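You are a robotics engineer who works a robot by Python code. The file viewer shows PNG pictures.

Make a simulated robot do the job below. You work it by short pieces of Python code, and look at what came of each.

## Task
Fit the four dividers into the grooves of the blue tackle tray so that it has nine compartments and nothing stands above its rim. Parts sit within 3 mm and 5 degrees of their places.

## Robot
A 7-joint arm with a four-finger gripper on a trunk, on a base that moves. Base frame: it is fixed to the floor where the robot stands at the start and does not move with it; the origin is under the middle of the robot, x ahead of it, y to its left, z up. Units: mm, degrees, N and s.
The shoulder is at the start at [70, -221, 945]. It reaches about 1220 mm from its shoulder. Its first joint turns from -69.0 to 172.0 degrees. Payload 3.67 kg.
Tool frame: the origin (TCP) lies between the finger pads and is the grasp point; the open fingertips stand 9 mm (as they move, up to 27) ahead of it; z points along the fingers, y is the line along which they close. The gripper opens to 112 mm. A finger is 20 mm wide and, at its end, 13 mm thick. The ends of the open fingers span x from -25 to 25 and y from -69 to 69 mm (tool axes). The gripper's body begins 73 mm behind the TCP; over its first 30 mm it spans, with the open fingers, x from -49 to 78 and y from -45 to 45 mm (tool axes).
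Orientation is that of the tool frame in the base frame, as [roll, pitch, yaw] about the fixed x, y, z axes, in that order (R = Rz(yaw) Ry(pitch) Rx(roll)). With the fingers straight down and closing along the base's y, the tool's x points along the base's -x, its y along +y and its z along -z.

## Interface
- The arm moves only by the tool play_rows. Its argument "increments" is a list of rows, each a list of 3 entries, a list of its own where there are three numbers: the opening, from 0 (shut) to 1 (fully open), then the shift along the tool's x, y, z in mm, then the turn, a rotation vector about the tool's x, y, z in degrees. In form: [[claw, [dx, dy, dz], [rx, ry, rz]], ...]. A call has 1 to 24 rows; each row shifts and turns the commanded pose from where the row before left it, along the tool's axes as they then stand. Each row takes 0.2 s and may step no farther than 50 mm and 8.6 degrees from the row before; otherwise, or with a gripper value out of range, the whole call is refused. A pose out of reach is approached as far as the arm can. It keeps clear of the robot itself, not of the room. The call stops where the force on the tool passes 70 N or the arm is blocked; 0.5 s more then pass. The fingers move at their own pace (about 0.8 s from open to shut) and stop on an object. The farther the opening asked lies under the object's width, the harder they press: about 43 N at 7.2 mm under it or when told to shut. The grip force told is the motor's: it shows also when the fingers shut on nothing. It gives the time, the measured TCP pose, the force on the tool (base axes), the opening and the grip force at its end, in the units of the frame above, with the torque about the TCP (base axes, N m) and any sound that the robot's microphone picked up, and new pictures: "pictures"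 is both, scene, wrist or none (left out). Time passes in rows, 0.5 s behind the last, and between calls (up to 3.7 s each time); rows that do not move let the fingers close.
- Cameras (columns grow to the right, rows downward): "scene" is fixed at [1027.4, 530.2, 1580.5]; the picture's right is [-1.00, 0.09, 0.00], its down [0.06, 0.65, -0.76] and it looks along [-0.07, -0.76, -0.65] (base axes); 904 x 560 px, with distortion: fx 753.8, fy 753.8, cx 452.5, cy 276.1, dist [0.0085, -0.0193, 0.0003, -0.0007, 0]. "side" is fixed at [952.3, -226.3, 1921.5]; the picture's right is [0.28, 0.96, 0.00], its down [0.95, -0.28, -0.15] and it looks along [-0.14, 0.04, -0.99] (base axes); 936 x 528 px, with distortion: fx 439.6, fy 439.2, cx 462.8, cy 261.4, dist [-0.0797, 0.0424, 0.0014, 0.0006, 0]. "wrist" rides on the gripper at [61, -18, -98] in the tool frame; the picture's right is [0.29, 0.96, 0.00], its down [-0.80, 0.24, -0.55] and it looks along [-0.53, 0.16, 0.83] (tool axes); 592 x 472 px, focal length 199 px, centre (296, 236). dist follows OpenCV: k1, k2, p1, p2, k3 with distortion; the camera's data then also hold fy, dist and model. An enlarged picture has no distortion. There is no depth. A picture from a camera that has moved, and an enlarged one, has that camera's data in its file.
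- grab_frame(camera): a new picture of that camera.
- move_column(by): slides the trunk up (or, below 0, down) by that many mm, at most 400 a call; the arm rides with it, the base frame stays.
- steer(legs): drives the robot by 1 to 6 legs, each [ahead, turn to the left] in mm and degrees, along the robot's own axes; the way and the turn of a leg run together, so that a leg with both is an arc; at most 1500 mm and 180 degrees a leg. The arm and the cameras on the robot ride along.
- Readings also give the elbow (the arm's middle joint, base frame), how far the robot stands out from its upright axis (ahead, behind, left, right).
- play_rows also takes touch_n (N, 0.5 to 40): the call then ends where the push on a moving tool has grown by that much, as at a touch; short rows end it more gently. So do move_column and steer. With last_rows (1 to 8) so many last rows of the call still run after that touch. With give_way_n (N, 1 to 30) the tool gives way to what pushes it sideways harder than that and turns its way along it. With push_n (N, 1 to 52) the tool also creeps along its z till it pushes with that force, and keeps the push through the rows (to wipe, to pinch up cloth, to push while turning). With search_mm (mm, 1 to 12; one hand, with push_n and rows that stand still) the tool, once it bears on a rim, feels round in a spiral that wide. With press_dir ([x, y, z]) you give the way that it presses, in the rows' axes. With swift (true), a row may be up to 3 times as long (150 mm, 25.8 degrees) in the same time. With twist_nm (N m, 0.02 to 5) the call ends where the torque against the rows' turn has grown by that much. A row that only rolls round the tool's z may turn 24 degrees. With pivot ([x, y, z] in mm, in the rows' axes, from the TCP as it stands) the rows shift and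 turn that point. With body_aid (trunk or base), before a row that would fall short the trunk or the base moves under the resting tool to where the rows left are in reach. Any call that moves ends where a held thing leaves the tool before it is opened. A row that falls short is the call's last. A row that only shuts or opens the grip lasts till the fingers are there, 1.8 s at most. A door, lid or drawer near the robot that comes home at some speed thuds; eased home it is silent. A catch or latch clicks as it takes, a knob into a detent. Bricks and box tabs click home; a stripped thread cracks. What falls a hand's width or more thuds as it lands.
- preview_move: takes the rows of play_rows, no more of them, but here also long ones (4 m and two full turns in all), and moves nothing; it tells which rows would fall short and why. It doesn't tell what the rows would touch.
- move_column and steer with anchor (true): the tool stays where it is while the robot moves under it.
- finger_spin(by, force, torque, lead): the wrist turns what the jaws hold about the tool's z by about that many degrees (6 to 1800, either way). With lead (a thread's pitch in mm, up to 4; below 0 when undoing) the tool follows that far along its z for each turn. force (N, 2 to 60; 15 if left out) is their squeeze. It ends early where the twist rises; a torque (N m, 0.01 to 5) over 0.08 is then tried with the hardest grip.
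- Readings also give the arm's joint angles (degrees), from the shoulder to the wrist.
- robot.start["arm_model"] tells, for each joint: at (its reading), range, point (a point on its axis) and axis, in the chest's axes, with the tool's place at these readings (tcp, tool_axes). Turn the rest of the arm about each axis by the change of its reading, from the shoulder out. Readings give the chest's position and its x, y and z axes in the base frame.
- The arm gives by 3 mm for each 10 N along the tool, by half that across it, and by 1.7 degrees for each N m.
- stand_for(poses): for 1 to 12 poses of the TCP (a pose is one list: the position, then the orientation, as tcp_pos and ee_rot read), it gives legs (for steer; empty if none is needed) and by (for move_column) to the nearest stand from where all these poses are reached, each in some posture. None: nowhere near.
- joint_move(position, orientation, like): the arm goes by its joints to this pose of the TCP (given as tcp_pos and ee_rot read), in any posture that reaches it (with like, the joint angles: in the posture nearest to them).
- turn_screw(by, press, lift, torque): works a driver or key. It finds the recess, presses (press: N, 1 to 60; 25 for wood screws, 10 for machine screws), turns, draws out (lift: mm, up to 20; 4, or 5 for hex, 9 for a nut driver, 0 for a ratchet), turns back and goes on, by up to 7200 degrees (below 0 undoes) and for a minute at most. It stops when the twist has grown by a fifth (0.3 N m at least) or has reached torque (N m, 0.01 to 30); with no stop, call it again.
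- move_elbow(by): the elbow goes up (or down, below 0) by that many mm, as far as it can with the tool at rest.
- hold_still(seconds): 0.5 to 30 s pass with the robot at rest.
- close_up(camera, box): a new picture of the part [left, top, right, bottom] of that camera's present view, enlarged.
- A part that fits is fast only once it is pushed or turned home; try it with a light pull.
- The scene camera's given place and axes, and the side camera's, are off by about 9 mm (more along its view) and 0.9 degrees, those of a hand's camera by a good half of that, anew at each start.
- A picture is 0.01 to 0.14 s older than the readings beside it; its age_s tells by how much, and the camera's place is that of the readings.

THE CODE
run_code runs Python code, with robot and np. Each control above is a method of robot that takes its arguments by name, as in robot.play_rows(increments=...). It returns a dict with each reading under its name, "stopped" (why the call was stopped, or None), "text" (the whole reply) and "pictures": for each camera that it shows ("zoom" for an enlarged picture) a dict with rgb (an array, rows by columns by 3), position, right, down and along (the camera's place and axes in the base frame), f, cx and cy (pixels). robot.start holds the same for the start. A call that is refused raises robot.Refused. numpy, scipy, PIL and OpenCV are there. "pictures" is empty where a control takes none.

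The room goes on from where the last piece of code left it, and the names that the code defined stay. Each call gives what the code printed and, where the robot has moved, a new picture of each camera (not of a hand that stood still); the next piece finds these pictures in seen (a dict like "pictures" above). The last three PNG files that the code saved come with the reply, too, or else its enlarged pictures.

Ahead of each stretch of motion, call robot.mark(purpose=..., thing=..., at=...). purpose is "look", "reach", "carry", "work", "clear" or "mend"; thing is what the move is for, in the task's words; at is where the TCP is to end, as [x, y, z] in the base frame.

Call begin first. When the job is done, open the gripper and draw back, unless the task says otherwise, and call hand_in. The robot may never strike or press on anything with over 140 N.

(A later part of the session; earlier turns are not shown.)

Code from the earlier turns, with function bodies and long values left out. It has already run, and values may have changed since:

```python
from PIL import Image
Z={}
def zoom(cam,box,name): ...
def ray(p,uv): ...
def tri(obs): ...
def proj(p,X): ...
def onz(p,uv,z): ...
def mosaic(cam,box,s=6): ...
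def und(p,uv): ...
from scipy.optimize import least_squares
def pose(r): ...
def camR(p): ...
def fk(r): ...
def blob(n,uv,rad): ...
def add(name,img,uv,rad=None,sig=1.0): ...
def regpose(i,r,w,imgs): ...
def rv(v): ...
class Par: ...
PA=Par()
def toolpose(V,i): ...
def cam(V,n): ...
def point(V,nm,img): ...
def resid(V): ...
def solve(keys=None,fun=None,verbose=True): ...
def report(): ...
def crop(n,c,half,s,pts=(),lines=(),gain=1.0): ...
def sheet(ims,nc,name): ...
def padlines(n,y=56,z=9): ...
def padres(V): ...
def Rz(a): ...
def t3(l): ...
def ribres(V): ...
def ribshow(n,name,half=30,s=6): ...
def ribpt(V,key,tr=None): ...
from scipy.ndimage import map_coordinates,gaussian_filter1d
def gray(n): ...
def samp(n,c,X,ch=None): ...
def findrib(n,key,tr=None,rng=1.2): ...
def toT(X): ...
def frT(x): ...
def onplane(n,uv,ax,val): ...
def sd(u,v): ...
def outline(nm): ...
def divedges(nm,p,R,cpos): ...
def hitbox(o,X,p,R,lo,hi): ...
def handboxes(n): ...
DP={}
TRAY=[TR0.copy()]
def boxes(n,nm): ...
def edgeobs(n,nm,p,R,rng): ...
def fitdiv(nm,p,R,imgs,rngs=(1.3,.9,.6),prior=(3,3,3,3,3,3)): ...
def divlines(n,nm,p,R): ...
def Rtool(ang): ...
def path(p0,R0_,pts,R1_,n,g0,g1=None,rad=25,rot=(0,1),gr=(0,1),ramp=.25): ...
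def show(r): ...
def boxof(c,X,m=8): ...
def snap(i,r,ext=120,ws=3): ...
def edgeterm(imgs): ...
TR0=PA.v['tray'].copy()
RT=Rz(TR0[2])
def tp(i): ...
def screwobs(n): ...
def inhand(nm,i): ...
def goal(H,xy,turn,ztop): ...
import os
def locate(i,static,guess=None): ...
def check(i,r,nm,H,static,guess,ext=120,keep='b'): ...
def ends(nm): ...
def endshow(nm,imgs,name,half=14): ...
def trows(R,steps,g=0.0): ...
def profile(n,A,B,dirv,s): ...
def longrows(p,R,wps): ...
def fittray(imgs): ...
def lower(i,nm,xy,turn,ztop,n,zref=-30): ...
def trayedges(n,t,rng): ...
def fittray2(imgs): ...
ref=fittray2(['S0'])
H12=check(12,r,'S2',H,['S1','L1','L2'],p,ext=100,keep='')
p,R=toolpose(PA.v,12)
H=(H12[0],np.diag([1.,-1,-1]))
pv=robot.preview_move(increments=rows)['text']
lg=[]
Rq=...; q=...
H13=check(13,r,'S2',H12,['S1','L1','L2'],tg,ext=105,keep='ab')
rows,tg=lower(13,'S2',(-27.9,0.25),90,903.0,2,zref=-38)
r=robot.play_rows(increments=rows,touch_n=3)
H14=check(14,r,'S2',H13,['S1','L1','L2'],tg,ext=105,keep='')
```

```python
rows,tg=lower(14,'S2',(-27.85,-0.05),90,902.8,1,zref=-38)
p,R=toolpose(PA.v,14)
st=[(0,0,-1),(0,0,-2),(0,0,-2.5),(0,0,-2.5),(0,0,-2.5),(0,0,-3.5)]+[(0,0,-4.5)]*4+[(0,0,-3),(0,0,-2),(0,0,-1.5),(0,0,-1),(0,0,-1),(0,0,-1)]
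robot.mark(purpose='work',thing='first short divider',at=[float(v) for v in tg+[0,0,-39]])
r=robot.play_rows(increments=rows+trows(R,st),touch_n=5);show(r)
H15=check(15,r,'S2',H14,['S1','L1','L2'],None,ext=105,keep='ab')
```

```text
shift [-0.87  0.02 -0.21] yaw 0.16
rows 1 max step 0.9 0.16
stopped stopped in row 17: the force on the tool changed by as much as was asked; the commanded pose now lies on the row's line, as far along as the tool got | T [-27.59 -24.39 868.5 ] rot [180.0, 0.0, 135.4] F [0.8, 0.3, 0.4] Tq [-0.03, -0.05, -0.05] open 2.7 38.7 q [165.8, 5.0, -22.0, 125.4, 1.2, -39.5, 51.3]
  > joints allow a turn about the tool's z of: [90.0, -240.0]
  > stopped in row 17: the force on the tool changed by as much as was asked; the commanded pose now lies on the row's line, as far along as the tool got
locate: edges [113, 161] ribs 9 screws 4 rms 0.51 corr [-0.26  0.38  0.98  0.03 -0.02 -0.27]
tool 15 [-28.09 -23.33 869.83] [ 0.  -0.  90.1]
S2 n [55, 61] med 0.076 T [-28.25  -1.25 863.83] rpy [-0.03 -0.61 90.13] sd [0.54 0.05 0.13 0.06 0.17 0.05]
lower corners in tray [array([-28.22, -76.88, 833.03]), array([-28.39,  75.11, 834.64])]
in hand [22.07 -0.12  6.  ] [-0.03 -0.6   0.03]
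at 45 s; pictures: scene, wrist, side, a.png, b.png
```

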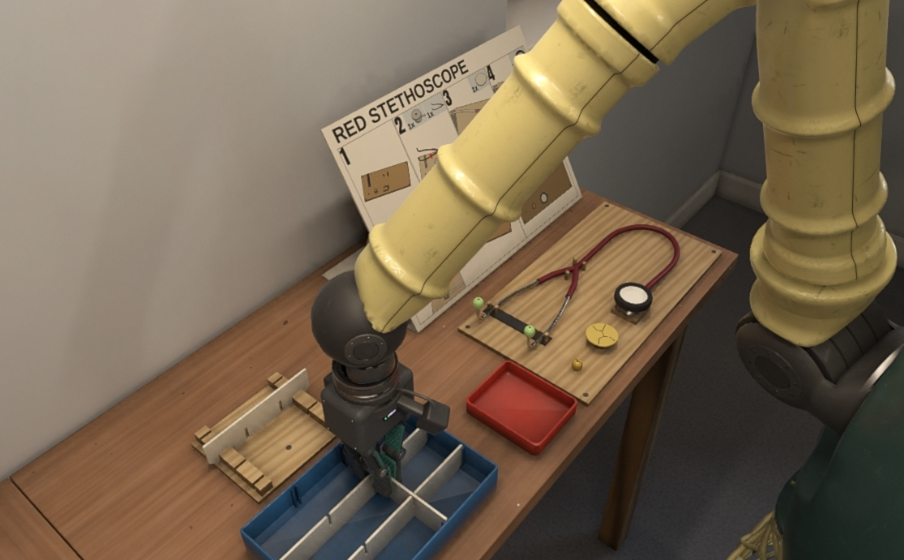

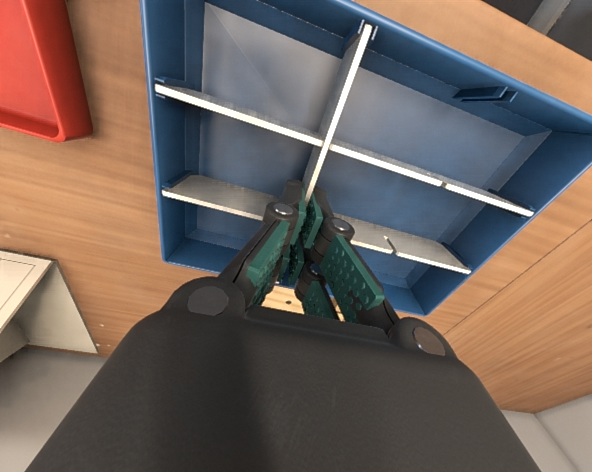

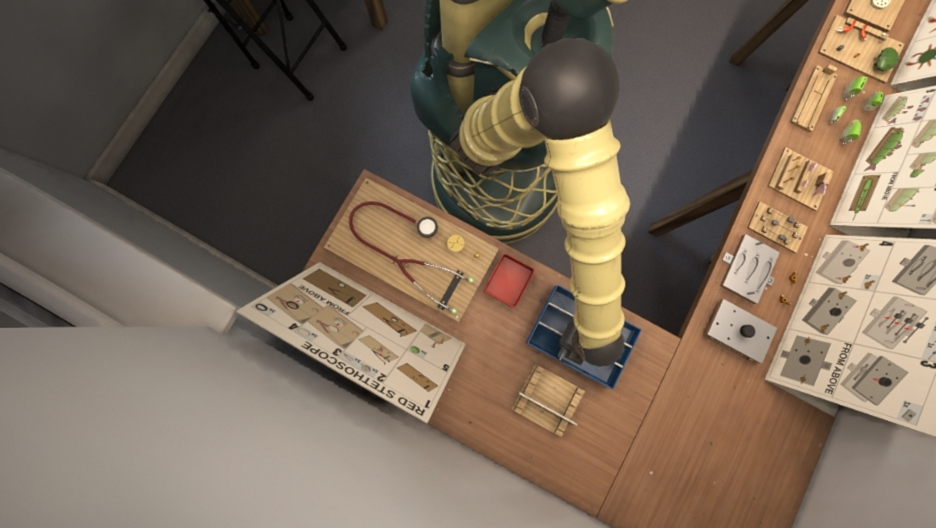

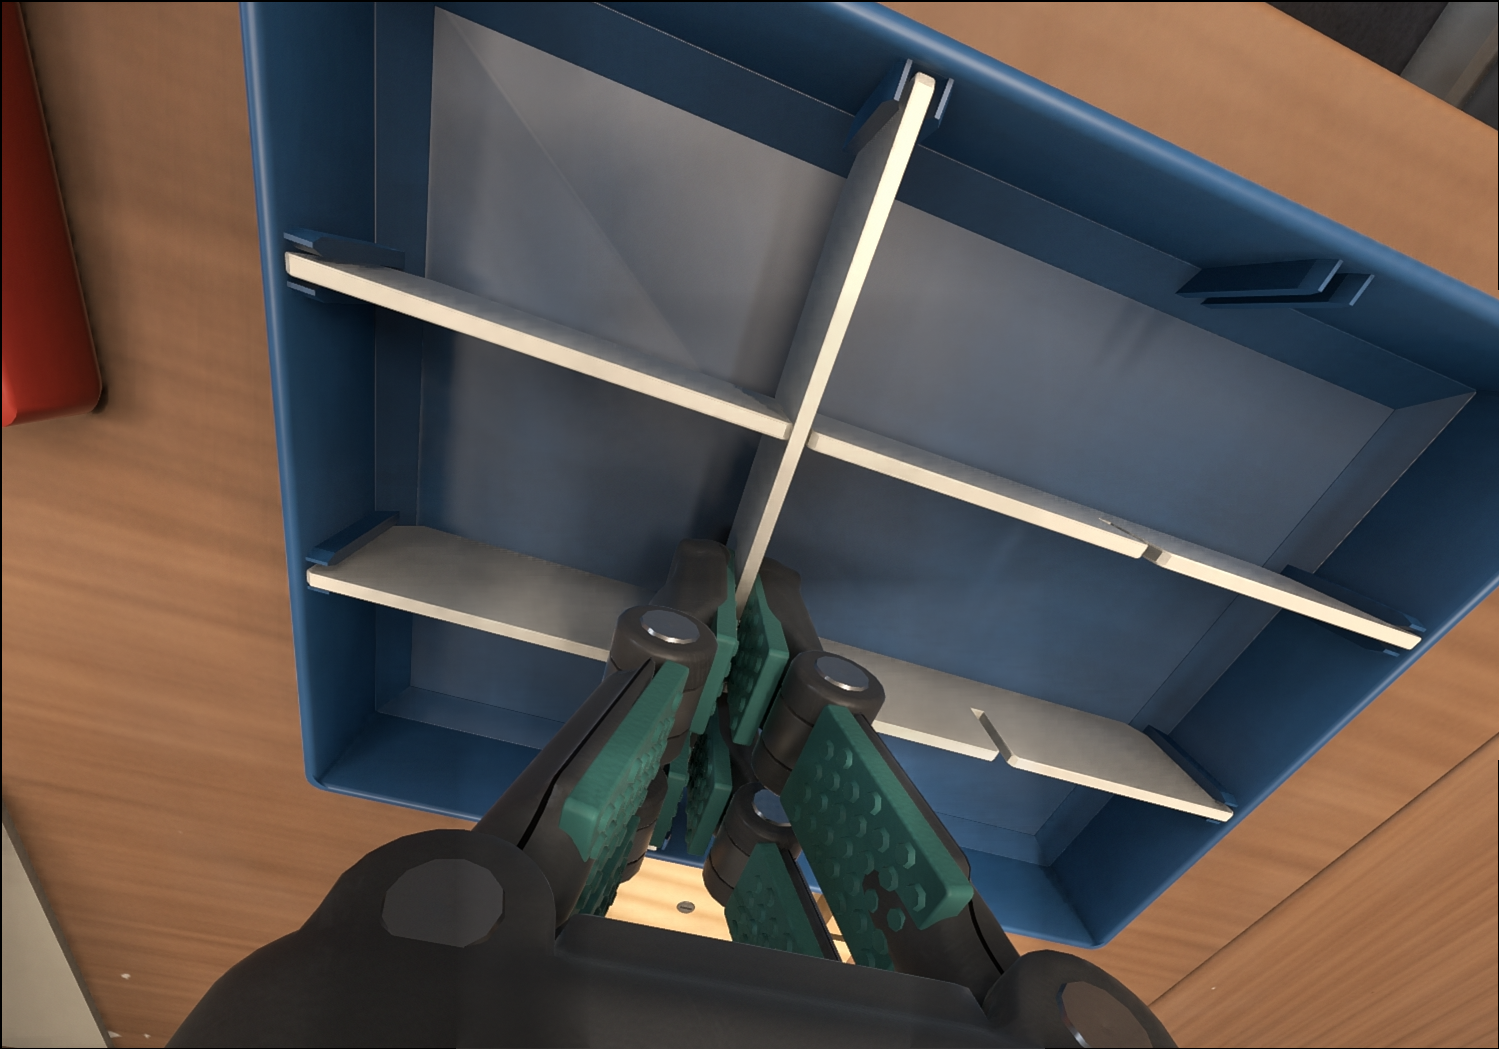

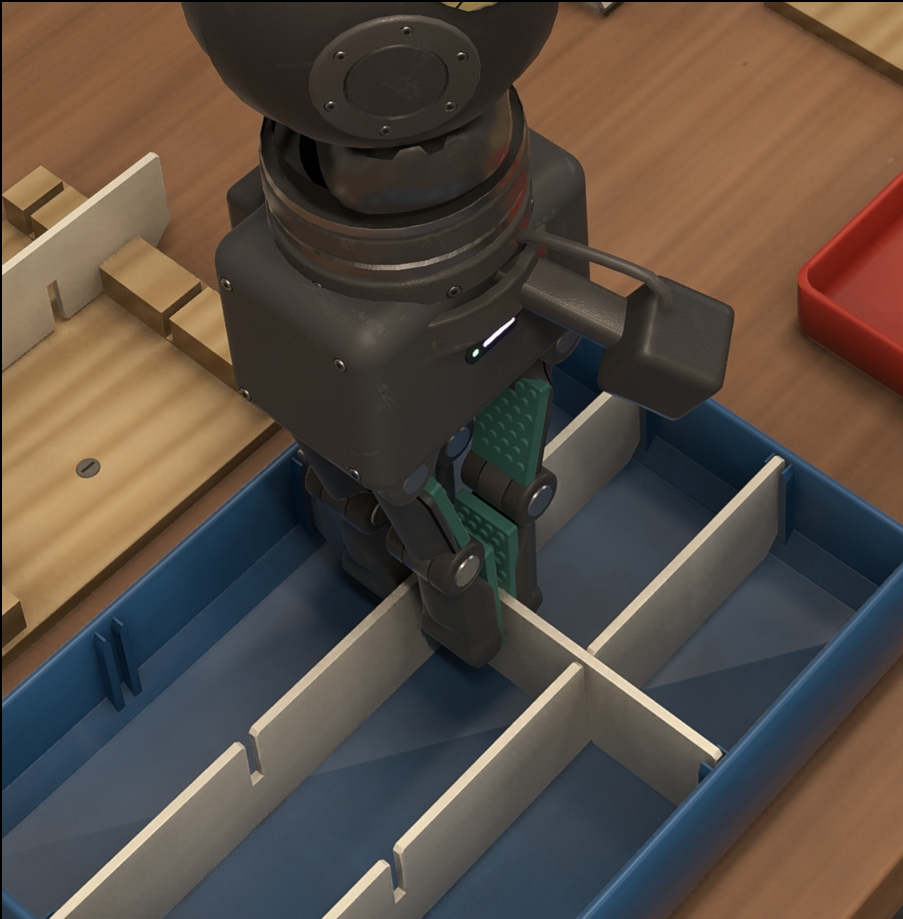

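```python
p,R=toolpose(PA.v,15);R=Rz(.15)@R
tg=frT([21.9,-190.8,871])
rows=path(p,R,[np.r_[p[:2],920],np.r_[tg[:2],920],tg],(90,TR0[2]+180),21,0.16,rad=20,ramp=.12,rot=(.17,.78,.15))
def trace(p,R,rows):
    q=p.copy();Rq=R.copy();lg=[]
    for g,d,w in rows: q=q+Rq@d;Rq=Rq@rv(w);lg.append(np.r_[toT(q),np.degrees(np.arctan2(Rq[1,0],Rq[0,0]))%360])
    return np.round(lg,1)
lg=trace(p,R,rows);print(lg)
safe=all(z>905 or abs(a-lg[0,3])<.1 or abs(a-lg[-1,3])<.1 for x,y,z,a in lg) and 'every row is in reach' in robot.preview_move(increments=rows)['text'];print(safe)
if safe:
    robot.mark(purpose='clear',thing='first short divider',at=[float(v) for v in p])
    r=robot.play_rows(increments=[[0.16,[0,0,0],[0,0,0]]]);show(r)
    if r['opening']>15 and not r['stopped']:
        robot.mark(purpose='reach',thing='second short divider',at=[float(v) for v in tg])
        r=robot.play_rows(increments=rows);show(r)
        snap(16,r);os.remove('c.png');os.remove('a.png')
        Z['S16t']=mosaic('scene',[235,390,505,560],5);Z['S16t']['pi']=16;TRAY[0]=TR0+fittray2(['S16t'])-ref
        DP['S2']=(frT([-28,-.5,863.7]),Rz(TRAY[0][2]+90))
        for nm in ['L1','L2','S2']: DP[nm]=fitdiv(nm,*DP[nm],['S16t'],prior=(3,3,.1,3,.1,3))
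        p,R=locate(16,['S1'],tg);Image.fromarray(Z['S16t']['rgb']).save('a.png')
```

```text
rows 21 max step 14.0 8.24
[[ -28.1  -23.3  872.6  135.3]
 [ -28.1  -23.3  880.9  135.3]
 [ -28.1  -23.3  894.2  135.3]
 [ -27.8  -24.4  908.1  135.7]
 [ -25.2  -32.9  918.3  139.7]
 [ -21.3  -46.1  920.   147.4]
 [ -17.3  -59.5  920.   155.6]
 [ -13.3  -72.9  920.   163.9]
 [  -9.3  -86.4  920.   172.1]
 [  -5.3  -99.8  920.   180.4]
 [  -1.3 -113.2  920.   188.6]
 [   2.7 -126.6  920.   196.8]
 [   6.8 -140.1  920.   205.1]
 [  10.8 -153.5  920.   213.3]
 [  14.8 -166.9  920.   220.9]
 [  18.7 -180.2  918.7  224.7]
 [  21.5 -189.4  909.2  225. ]
 [  21.9 -190.8  895.4  225. ]
 [  21.9 -190.8  882.1  225. ]
 [  21.9 -190.8  873.8  225. ]
 [  21.9 -190.8  871.   225. ]]
True
stopped None | T [-28.72 -24.67 867.6 ] rot [180.0, 0.0, 135.4] F [1.0, -0.6, -0.8] Tq [-0.01, 0.01, -0.01] open 18.0 0.1 q [165.8, 5.0, -22.0, 125.6, 1.2, -39.4, 51.3]
  > mean force: [0.02, -0.01, 0.76]
  > joints allow a turn about the tool's z of: [90.0, -240.0]
stopped None | T [  20.93 -192.06  870.6 ] rot [179.9, 0.2, -135.0] F [0.1, -0.9, 0.3] Tq [0.0, -0.03, 0.02] open 18.0 0.1 q [164.4, 34.5, -13.1, 104.7, -35.0, -54.8, -17.4]
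  > joints allow a turn about the tool's z of: [270.0, -180.0]
tray 69 shift [ 0.08 -0.32] 0.296 med 0.02
L1 n [158] med 0.078 T [  0.06 -22.25 863.65] rpy [-0.14  0.03  0.38] sd [0.06 0.06 0.1  0.06 0.1  0.06]
L2 n [118] med 0.079 T [ -0.13  29.76 863.81] rpy [   0.26   -0.04 -179.6 ] sd [0.06 0.05 0.1  0.07 0.1  0.05]
S2 n [94] med 0.088 T [-28.22  -0.72 863.69] rpy [ 0.22  0.   90.34] sd [0.61 0.05 0.1  0.07 0.1  0.05]
locate: edges [78] ribs 1 screws 4 rms 0.3 corr [-0.06  0.93  0.33 -0.01 -0.01 -0.06]
tool 16 [  21.63 -191.06  871.05] [ -0.02   0.2  179.96]
at 50 s; pictures: scene, wrist, side, b.png, a.png
```

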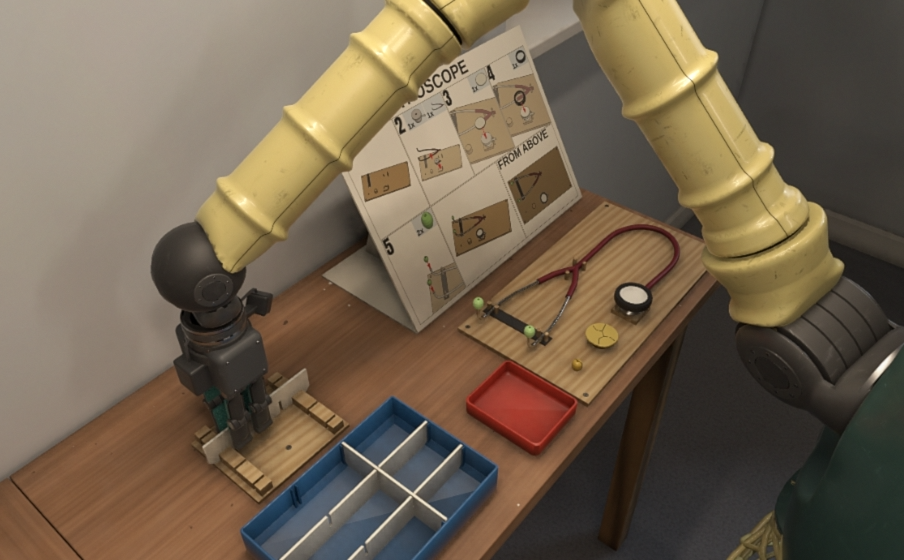

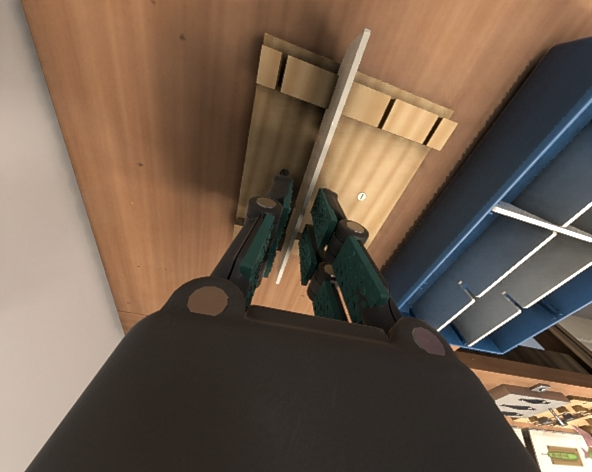

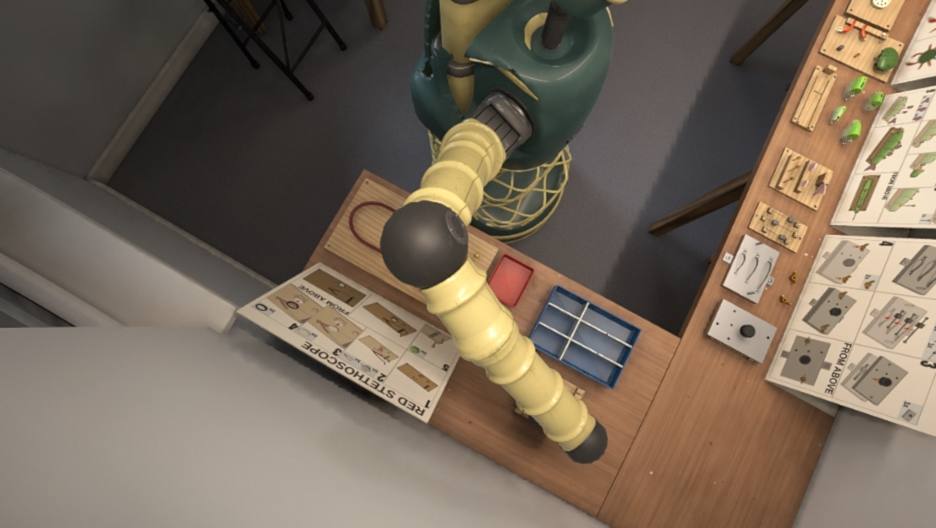

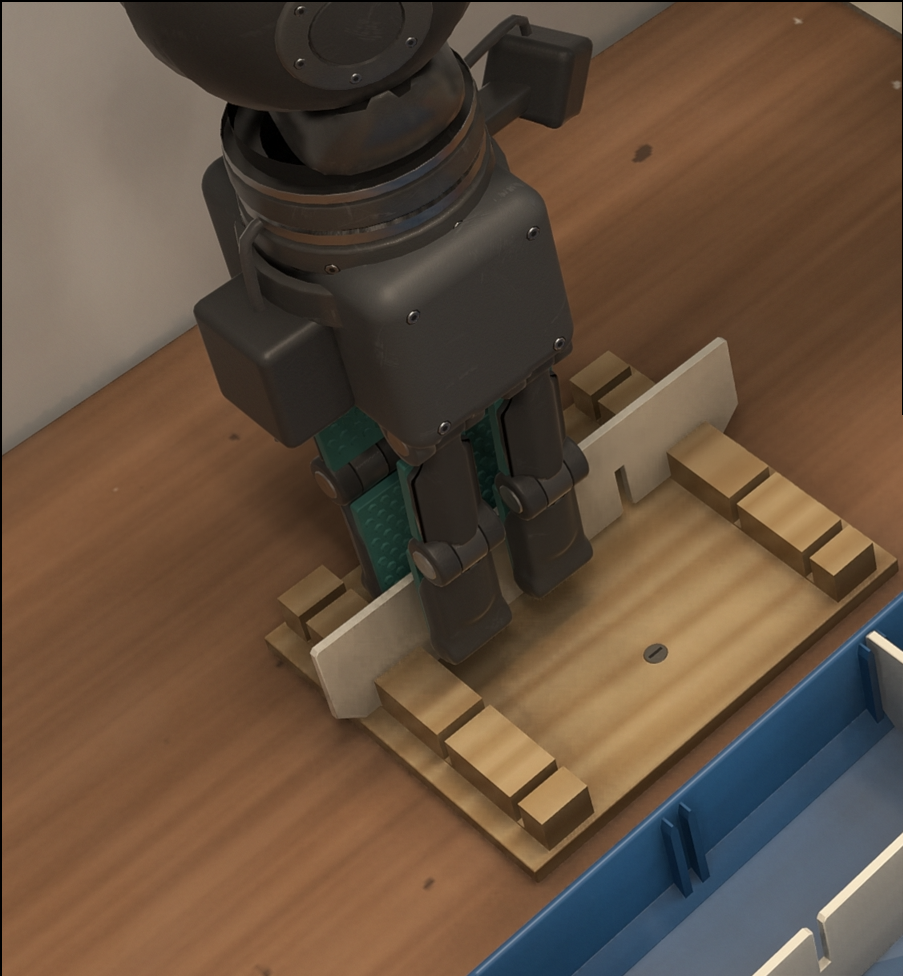

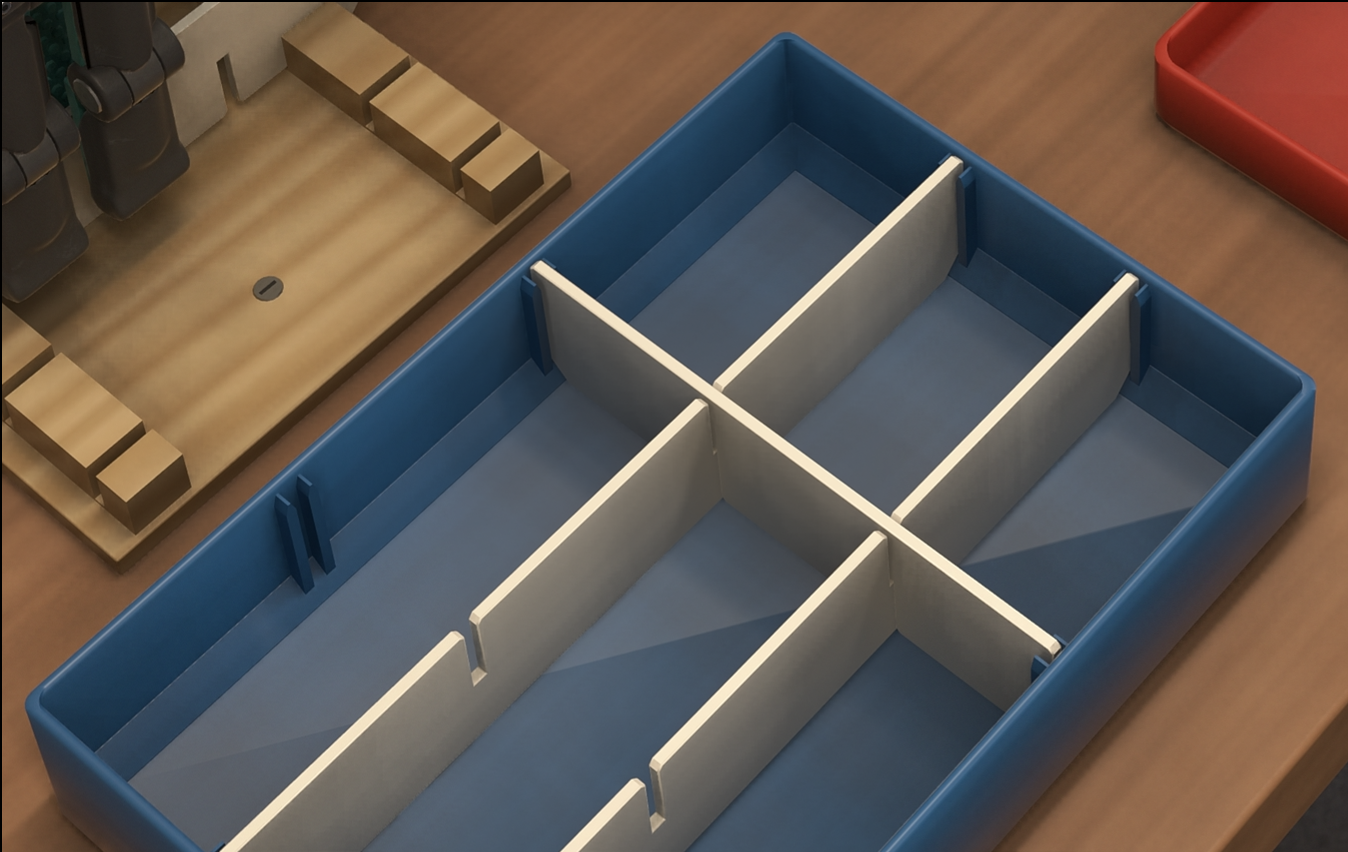

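```python
print(r['elbow'])
p,R=toolpose(PA.v,16)
r=robot.play_rows(increments=[[0.0,[0,0,0],[0,0,0]]]);show(r)
h=R.T@(DP['S1'][0]-p);H=(np.array([h[0],-.13,h[2]]),np.diag([-1.,1,-1]))
tg,Rg=goal(H,(45,0),-90,908)
rows=path(p,R,[np.r_[p[:2],945],np.r_[tg[:2],945],tg],(-90,TRAY[0][2]+90),20,0,rad=24,rot=(.28,.92,.15),ramp=.2)
pv=robot.preview_move(increments=rows)['text'];print(pv);lg=trace(p,R,rows);print(lg[3:9])
if 2<r['opening']<4 and 'every row is in reach' in pv and all(z>912 or abs(a-lg[0,3])<.1 for x,y,z,a in lg):
    robot.mark(purpose='carry',thing='second short divider',at=[float(v) for v in tg])
    r=robot.play_rows(increments=rows);show(r);print(r['elbow'])
    H17=check(17,r,'S1',H,['S2','L1','L2'],tg,ext=105,keep='ab')
```

```text
[835.6, -236.5, 1345.3]
stopped None | T [  21.29 -191.71  871.  ] rot [179.9, 0.2, -135.0] F [0.8, 0.7, 0.9] Tq [0.01, 0.01, -0.01] open 2.7 39.1 q [164.4, 34.5, -13.0, 104.7, -35.0, -54.8, -17.4]
  > mean force: [-0.19, 0.04, 0.38]
  > joints allow a turn about the tool's z of: [270.0, -180.0]
rows 20 max step 16.2 8.24
every row is in reach
[[  21.6 -191.1  903.4  225. ]
 [  21.6 -191.1  919.5  225. ]
 [  22.1 -187.9  935.2  224.6]
 [  23.8 -175.2  944.2  220.8]
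 [  26.1 -159.3  945.   213.1]
 [  28.3 -143.3  945.   204.9]]
stopped None | T [ 44.68 -21.73 912.5 ] rot [-179.8, 0.2, 135.7] F [-0.7, -0.3, -0.9] Tq [-0.03, 0.0, 0.0] open 2.7 39.0 q [163.3, 2.8, -18.3, 115.8, 3.3, -47.6, 53.9]
  > joints allow a turn about the tool's z of: [80.0, -280.0]
[730.9, 8.0, 1433.2]
locate: edges [110, 96, 152] ribs 8 screws 2 rms 0.33 corr [-0.33  1.15  1.05  0.07  0.01 -0.04]
tool 17 [ 45.84 -20.91 913.43] [ 0.23  0.15 90.66]
S1 n [75, 90] med 0.104 T [ 45.34   1.63 907.07] rpy [ -0.17   0.   -89.36] sd [0.08 0.04 0.12 0.06 0.16 0.04]
lower corners in tray [array([ 44.78,  77.64, 877.07]), array([ 45.66, -74.35, 877.06])]
in hand [22.56 -0.22  6.3 ] [  0.06   0.15 179.99]
at 55 s; pictures: scene, wrist, side, a.png, b.png
```

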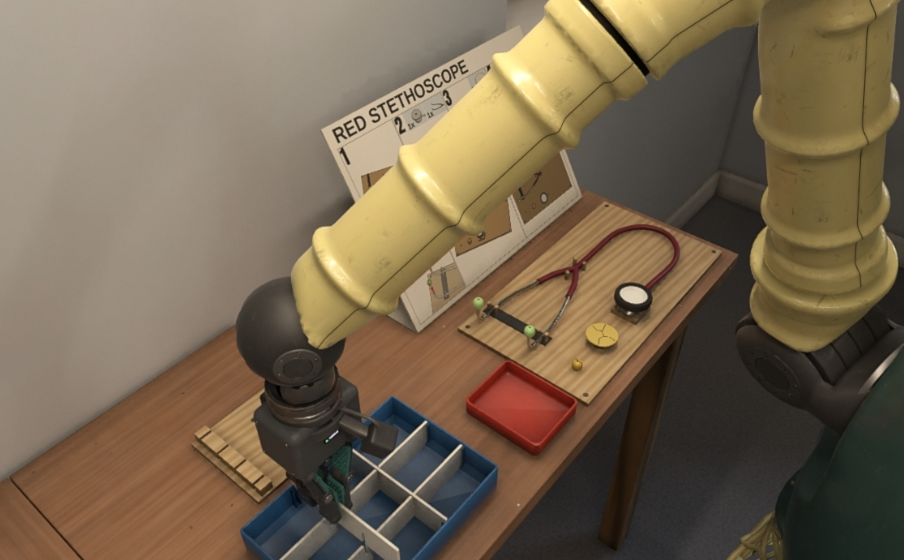

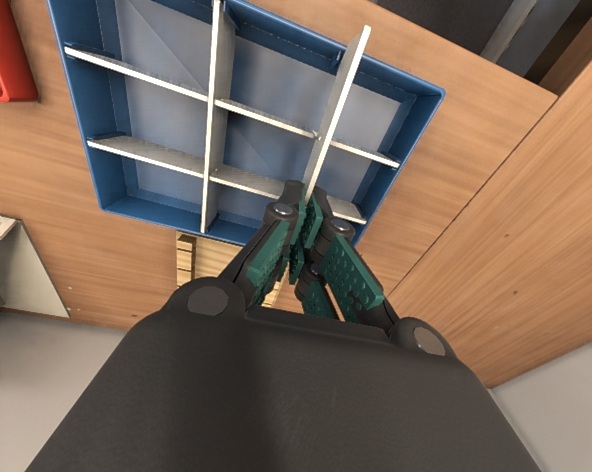

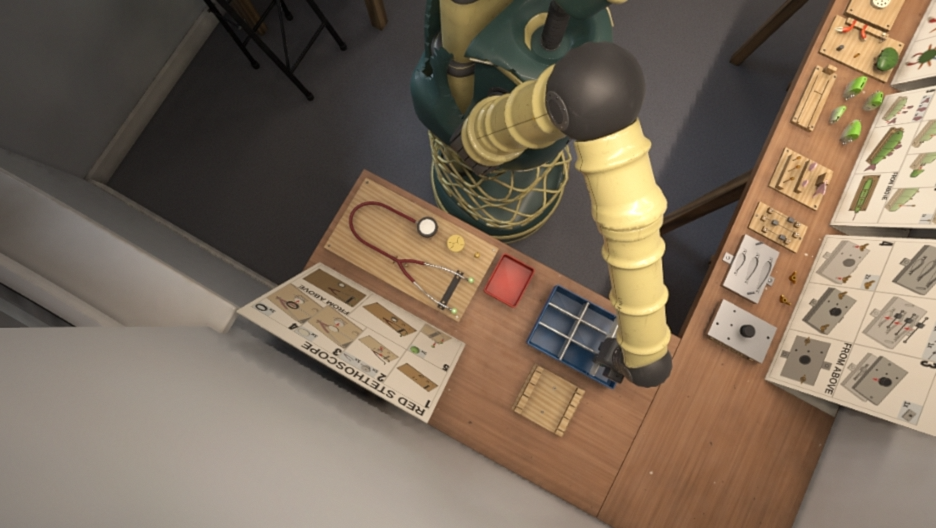

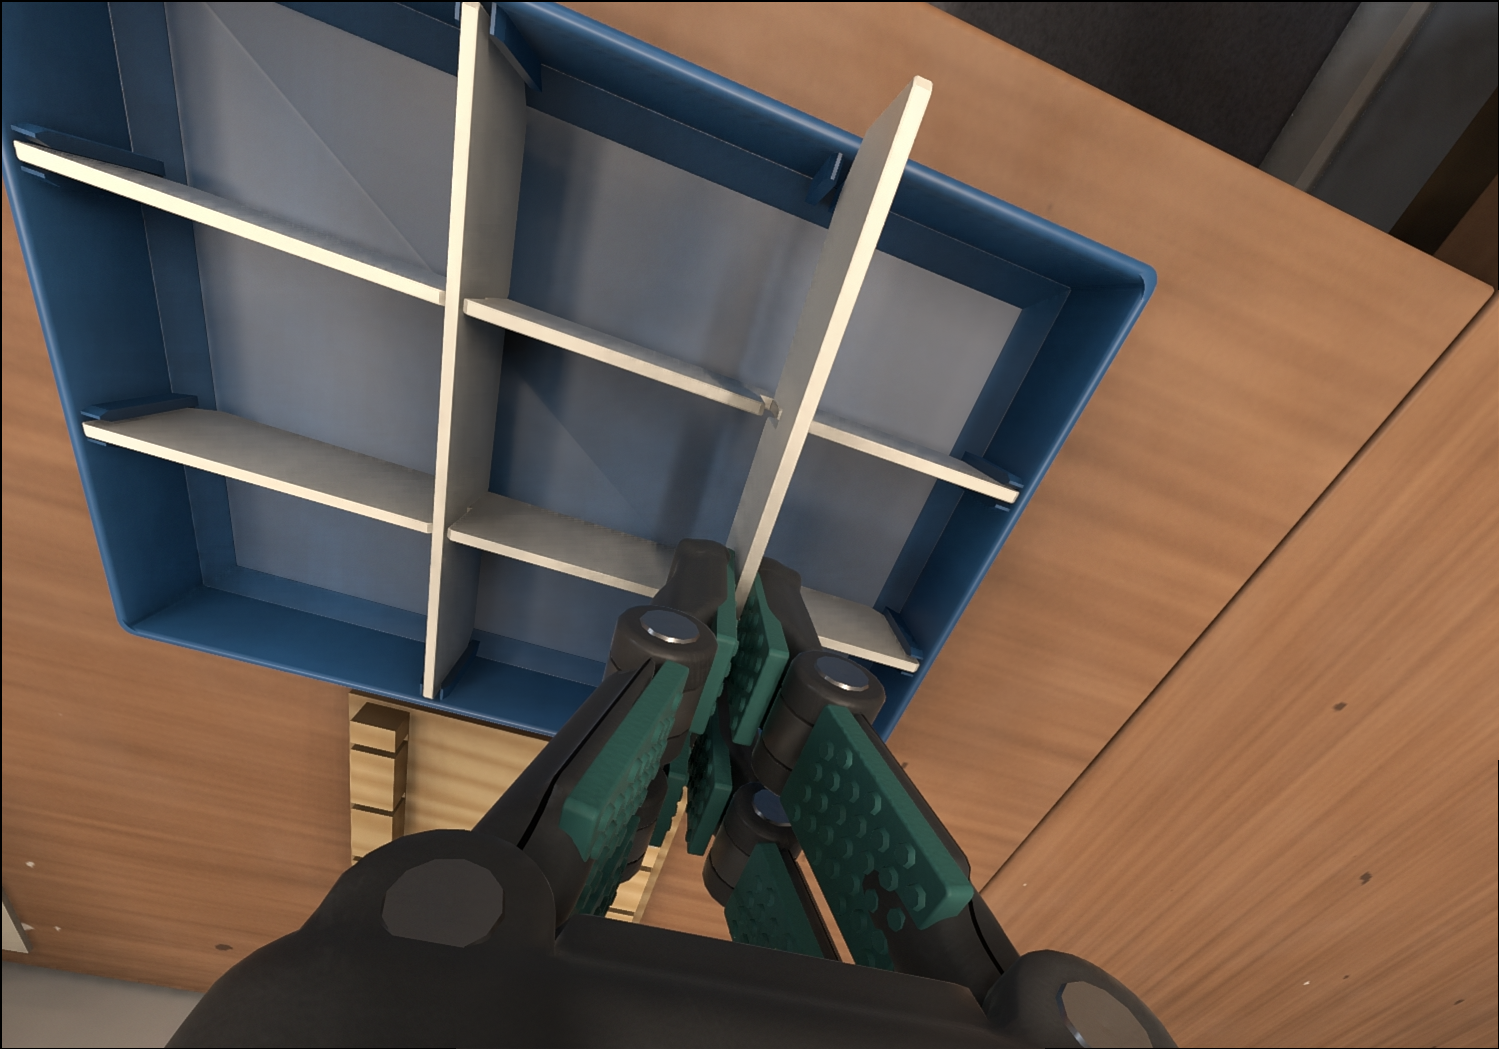

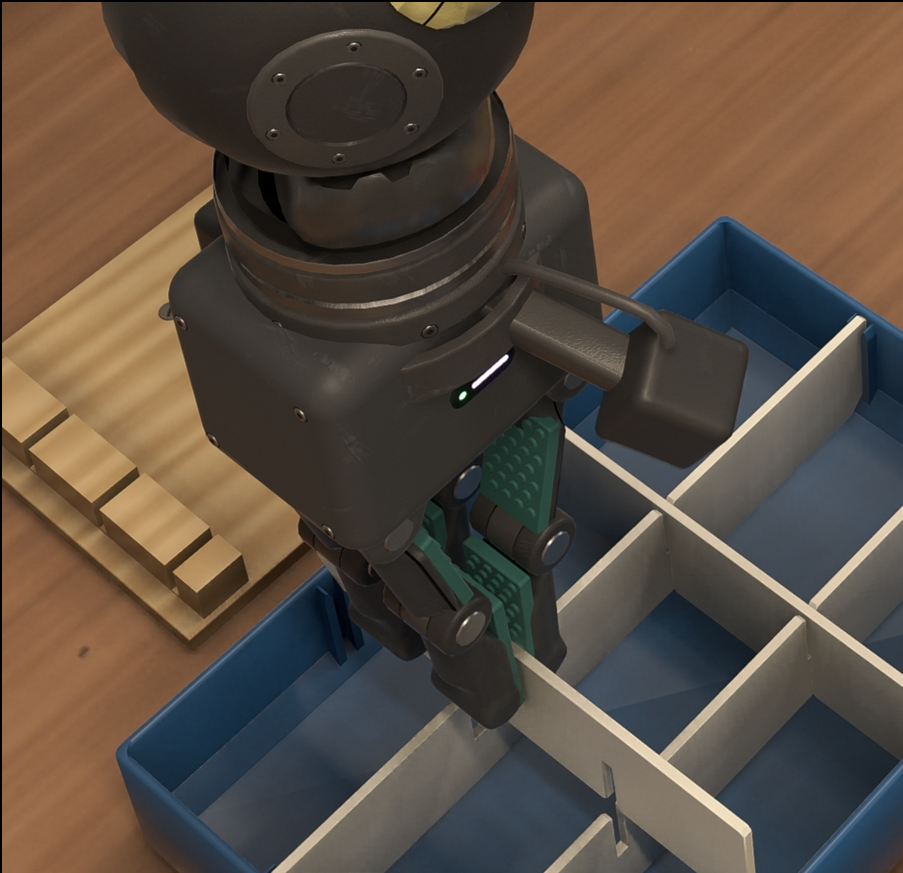

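```python
rows,tg=lower(17,'S1',(45,0.4),-89.8,903.0,2,zref=-38)
robot.mark(purpose='carry',thing='second short divider',at=[float(v) for v in tg])
r=robot.play_rows(increments=rows,touch_n=3);show(r)
H18=check(18,r,'S1',H17,['S2','L1','L2'],tg,ext=105,keep='');endshow('S1',['S18','W18'],'a.png')
```

```text
shift [-0.25 -1.25 -4.07] yaw -0.13
rows 2 max step 2.1 0.07
stopped None | T [ 45.1 -23.  910.9] rot [-179.7, 0.2, 135.2] F [-1.1, -0.7, 0.3] Tq [0.0, -0.01, -0.01] open 2.7 38.7 q [163.1, 2.8, -18.5, 115.9, 3.4, -47.2, 54.1]
  > joints allow a turn about the tool's z of: [80.0, -280.0]
locate: edges [110, 97, 150] ribs 7 screws 2 rms 0.37 corr [-0.28  0.26  0.41  0.05  0.01 -0.01]
tool 18 [ 45.03 -22.03 910.55] [ 0.25  0.12 90.17]
S1 n [72, 89] med 0.084 T [ 44.68   0.58 904.25] rpy [ -0.19   0.13 -89.91] sd [0.09 0.04 0.12 0.06 0.16 0.04]
lower corners in tray [array([ 44.83,  76.66, 874.42]), array([ 44.25, -75.34, 874.08])]
in hand [22.63 -0.26  6.26] [  0.06   0.25 179.93]
at 56 s; pictures: scene, wrist, side, a.png
```

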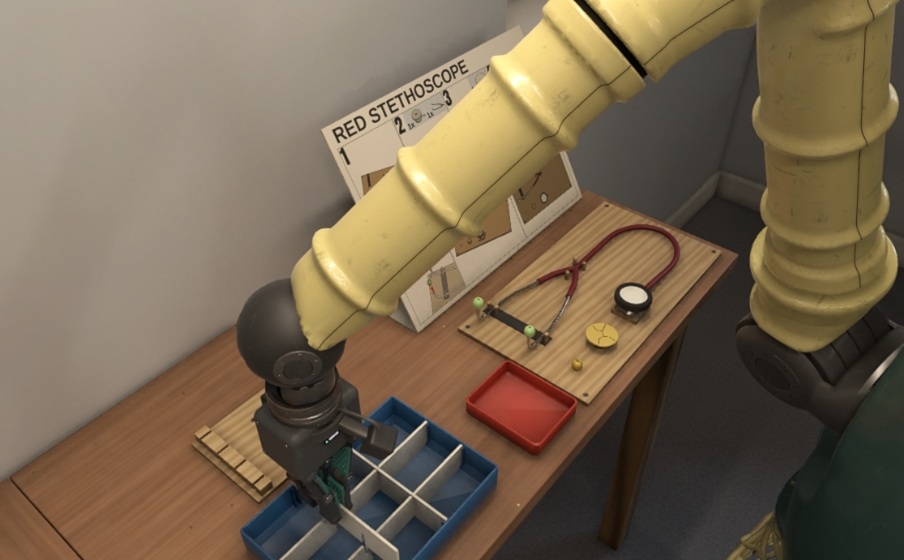

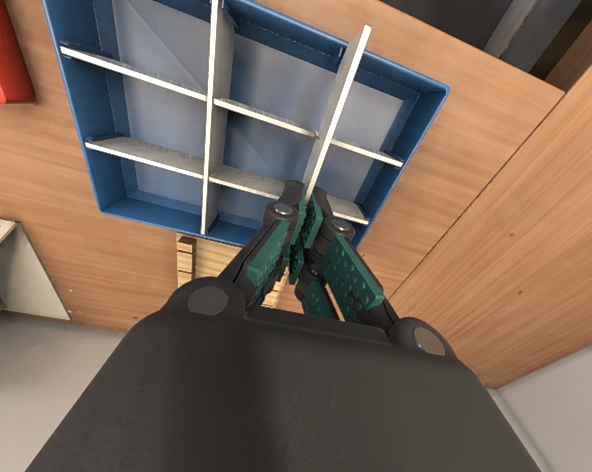

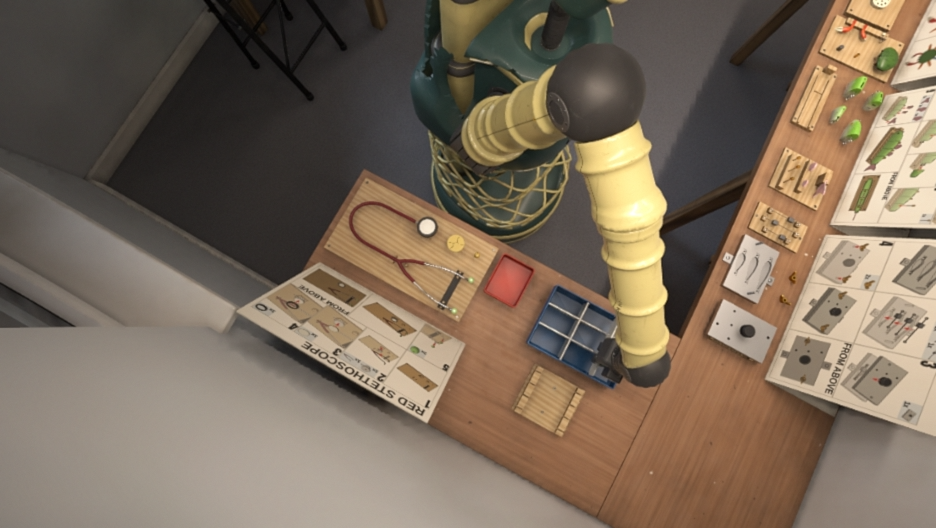

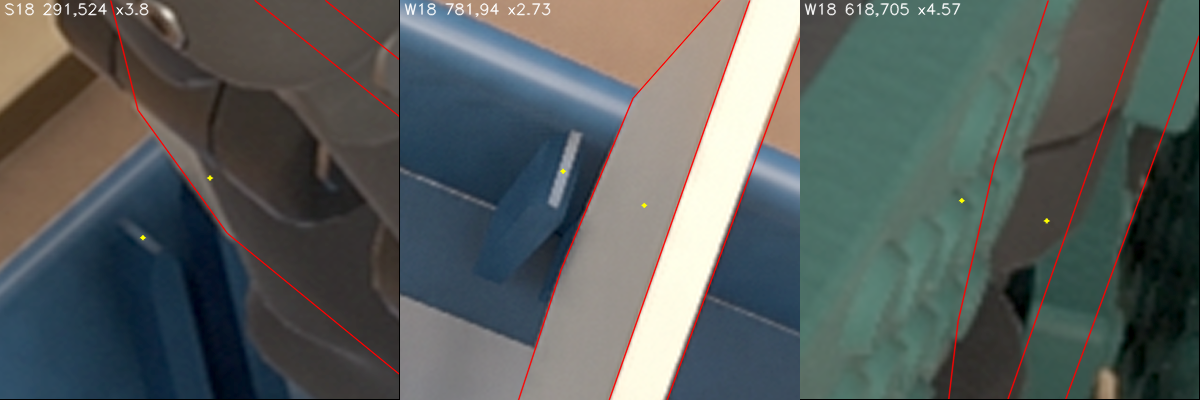

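```python
rows,tg=lower(18,'S1',(44.95,0.1),-90.07,903.5,1,zref=-38)
p,R=toolpose(PA.v,18)
st=[(0,0,-1.5),(0,0,-2.2),(0,0,-2.5),(0,0,-2.5),(0,0,-2.5),(0,0,-3.5)]+[(0,0,-4.5)]*4+[(0,0,-3),(0,0,-2),(0,0,-1.5),(0,0,-1),(0,0,-1),(0,0,-1),(0,0,-1)]
robot.mark(purpose='work',thing='second short divider',at=[float(v) for v in tg+[0,0,-39.8]])
r=robot.play_rows(increments=rows+trows(R,st),touch_n=5);show(r)
H19=check(19,r,'S1',H18,['S2','L1','L2'],None,ext=105,keep='ab')
```

```text
shift [ 0.5  -0.58 -0.75] yaw 0.15
rows 1 max step 1.1 0.15
stopped stopped in row 16: the force on the tool changed by as much as was asked; the commanded pose now lies on the row's line, as far along as the tool got | T [ 44.04 -24.49 870.2 ] rot [-179.7, 0.2, 135.2] F [-1.0, 0.6, 1.9] Tq [-0.01, 0.0, -0.02] open 2.7 39.2 q [160.1, 3.7, -18.3, 117.4, 3.8, -42.6, 53.7]
  > joints allow a turn about the tool's z of: [80.0, -280.0]
  > stopped in row 16: the force on the tool changed by as much as was asked; the commanded pose now lies on the row's line, as far along as the tool got
locate: edges [94, 77, 110] ribs 4 screws 2 rms 0.58 corr [-0.2   0.97  0.83 -0.02  0.05  0.16]
tool 19 [ 45.19 -22.97 870.45] [ 0.31  0.18 90.35]
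S1 n [24, 56] med 0.086 T [ 44.87   0.05 863.56] rpy [ -0.19  -0.45 -89.75] sd [1.07 0.04 0.17 0.07 0.33 0.06]
lower corners in tray [array([ 44.82,  75.83, 832.97]), array([ 44.66, -76.17, 834.16])]
in hand [23.04 -0.14  6.81] [  0.12  -0.27 179.91]
at 59 s; pictures: scene, wrist, side, a.png, b.png
```

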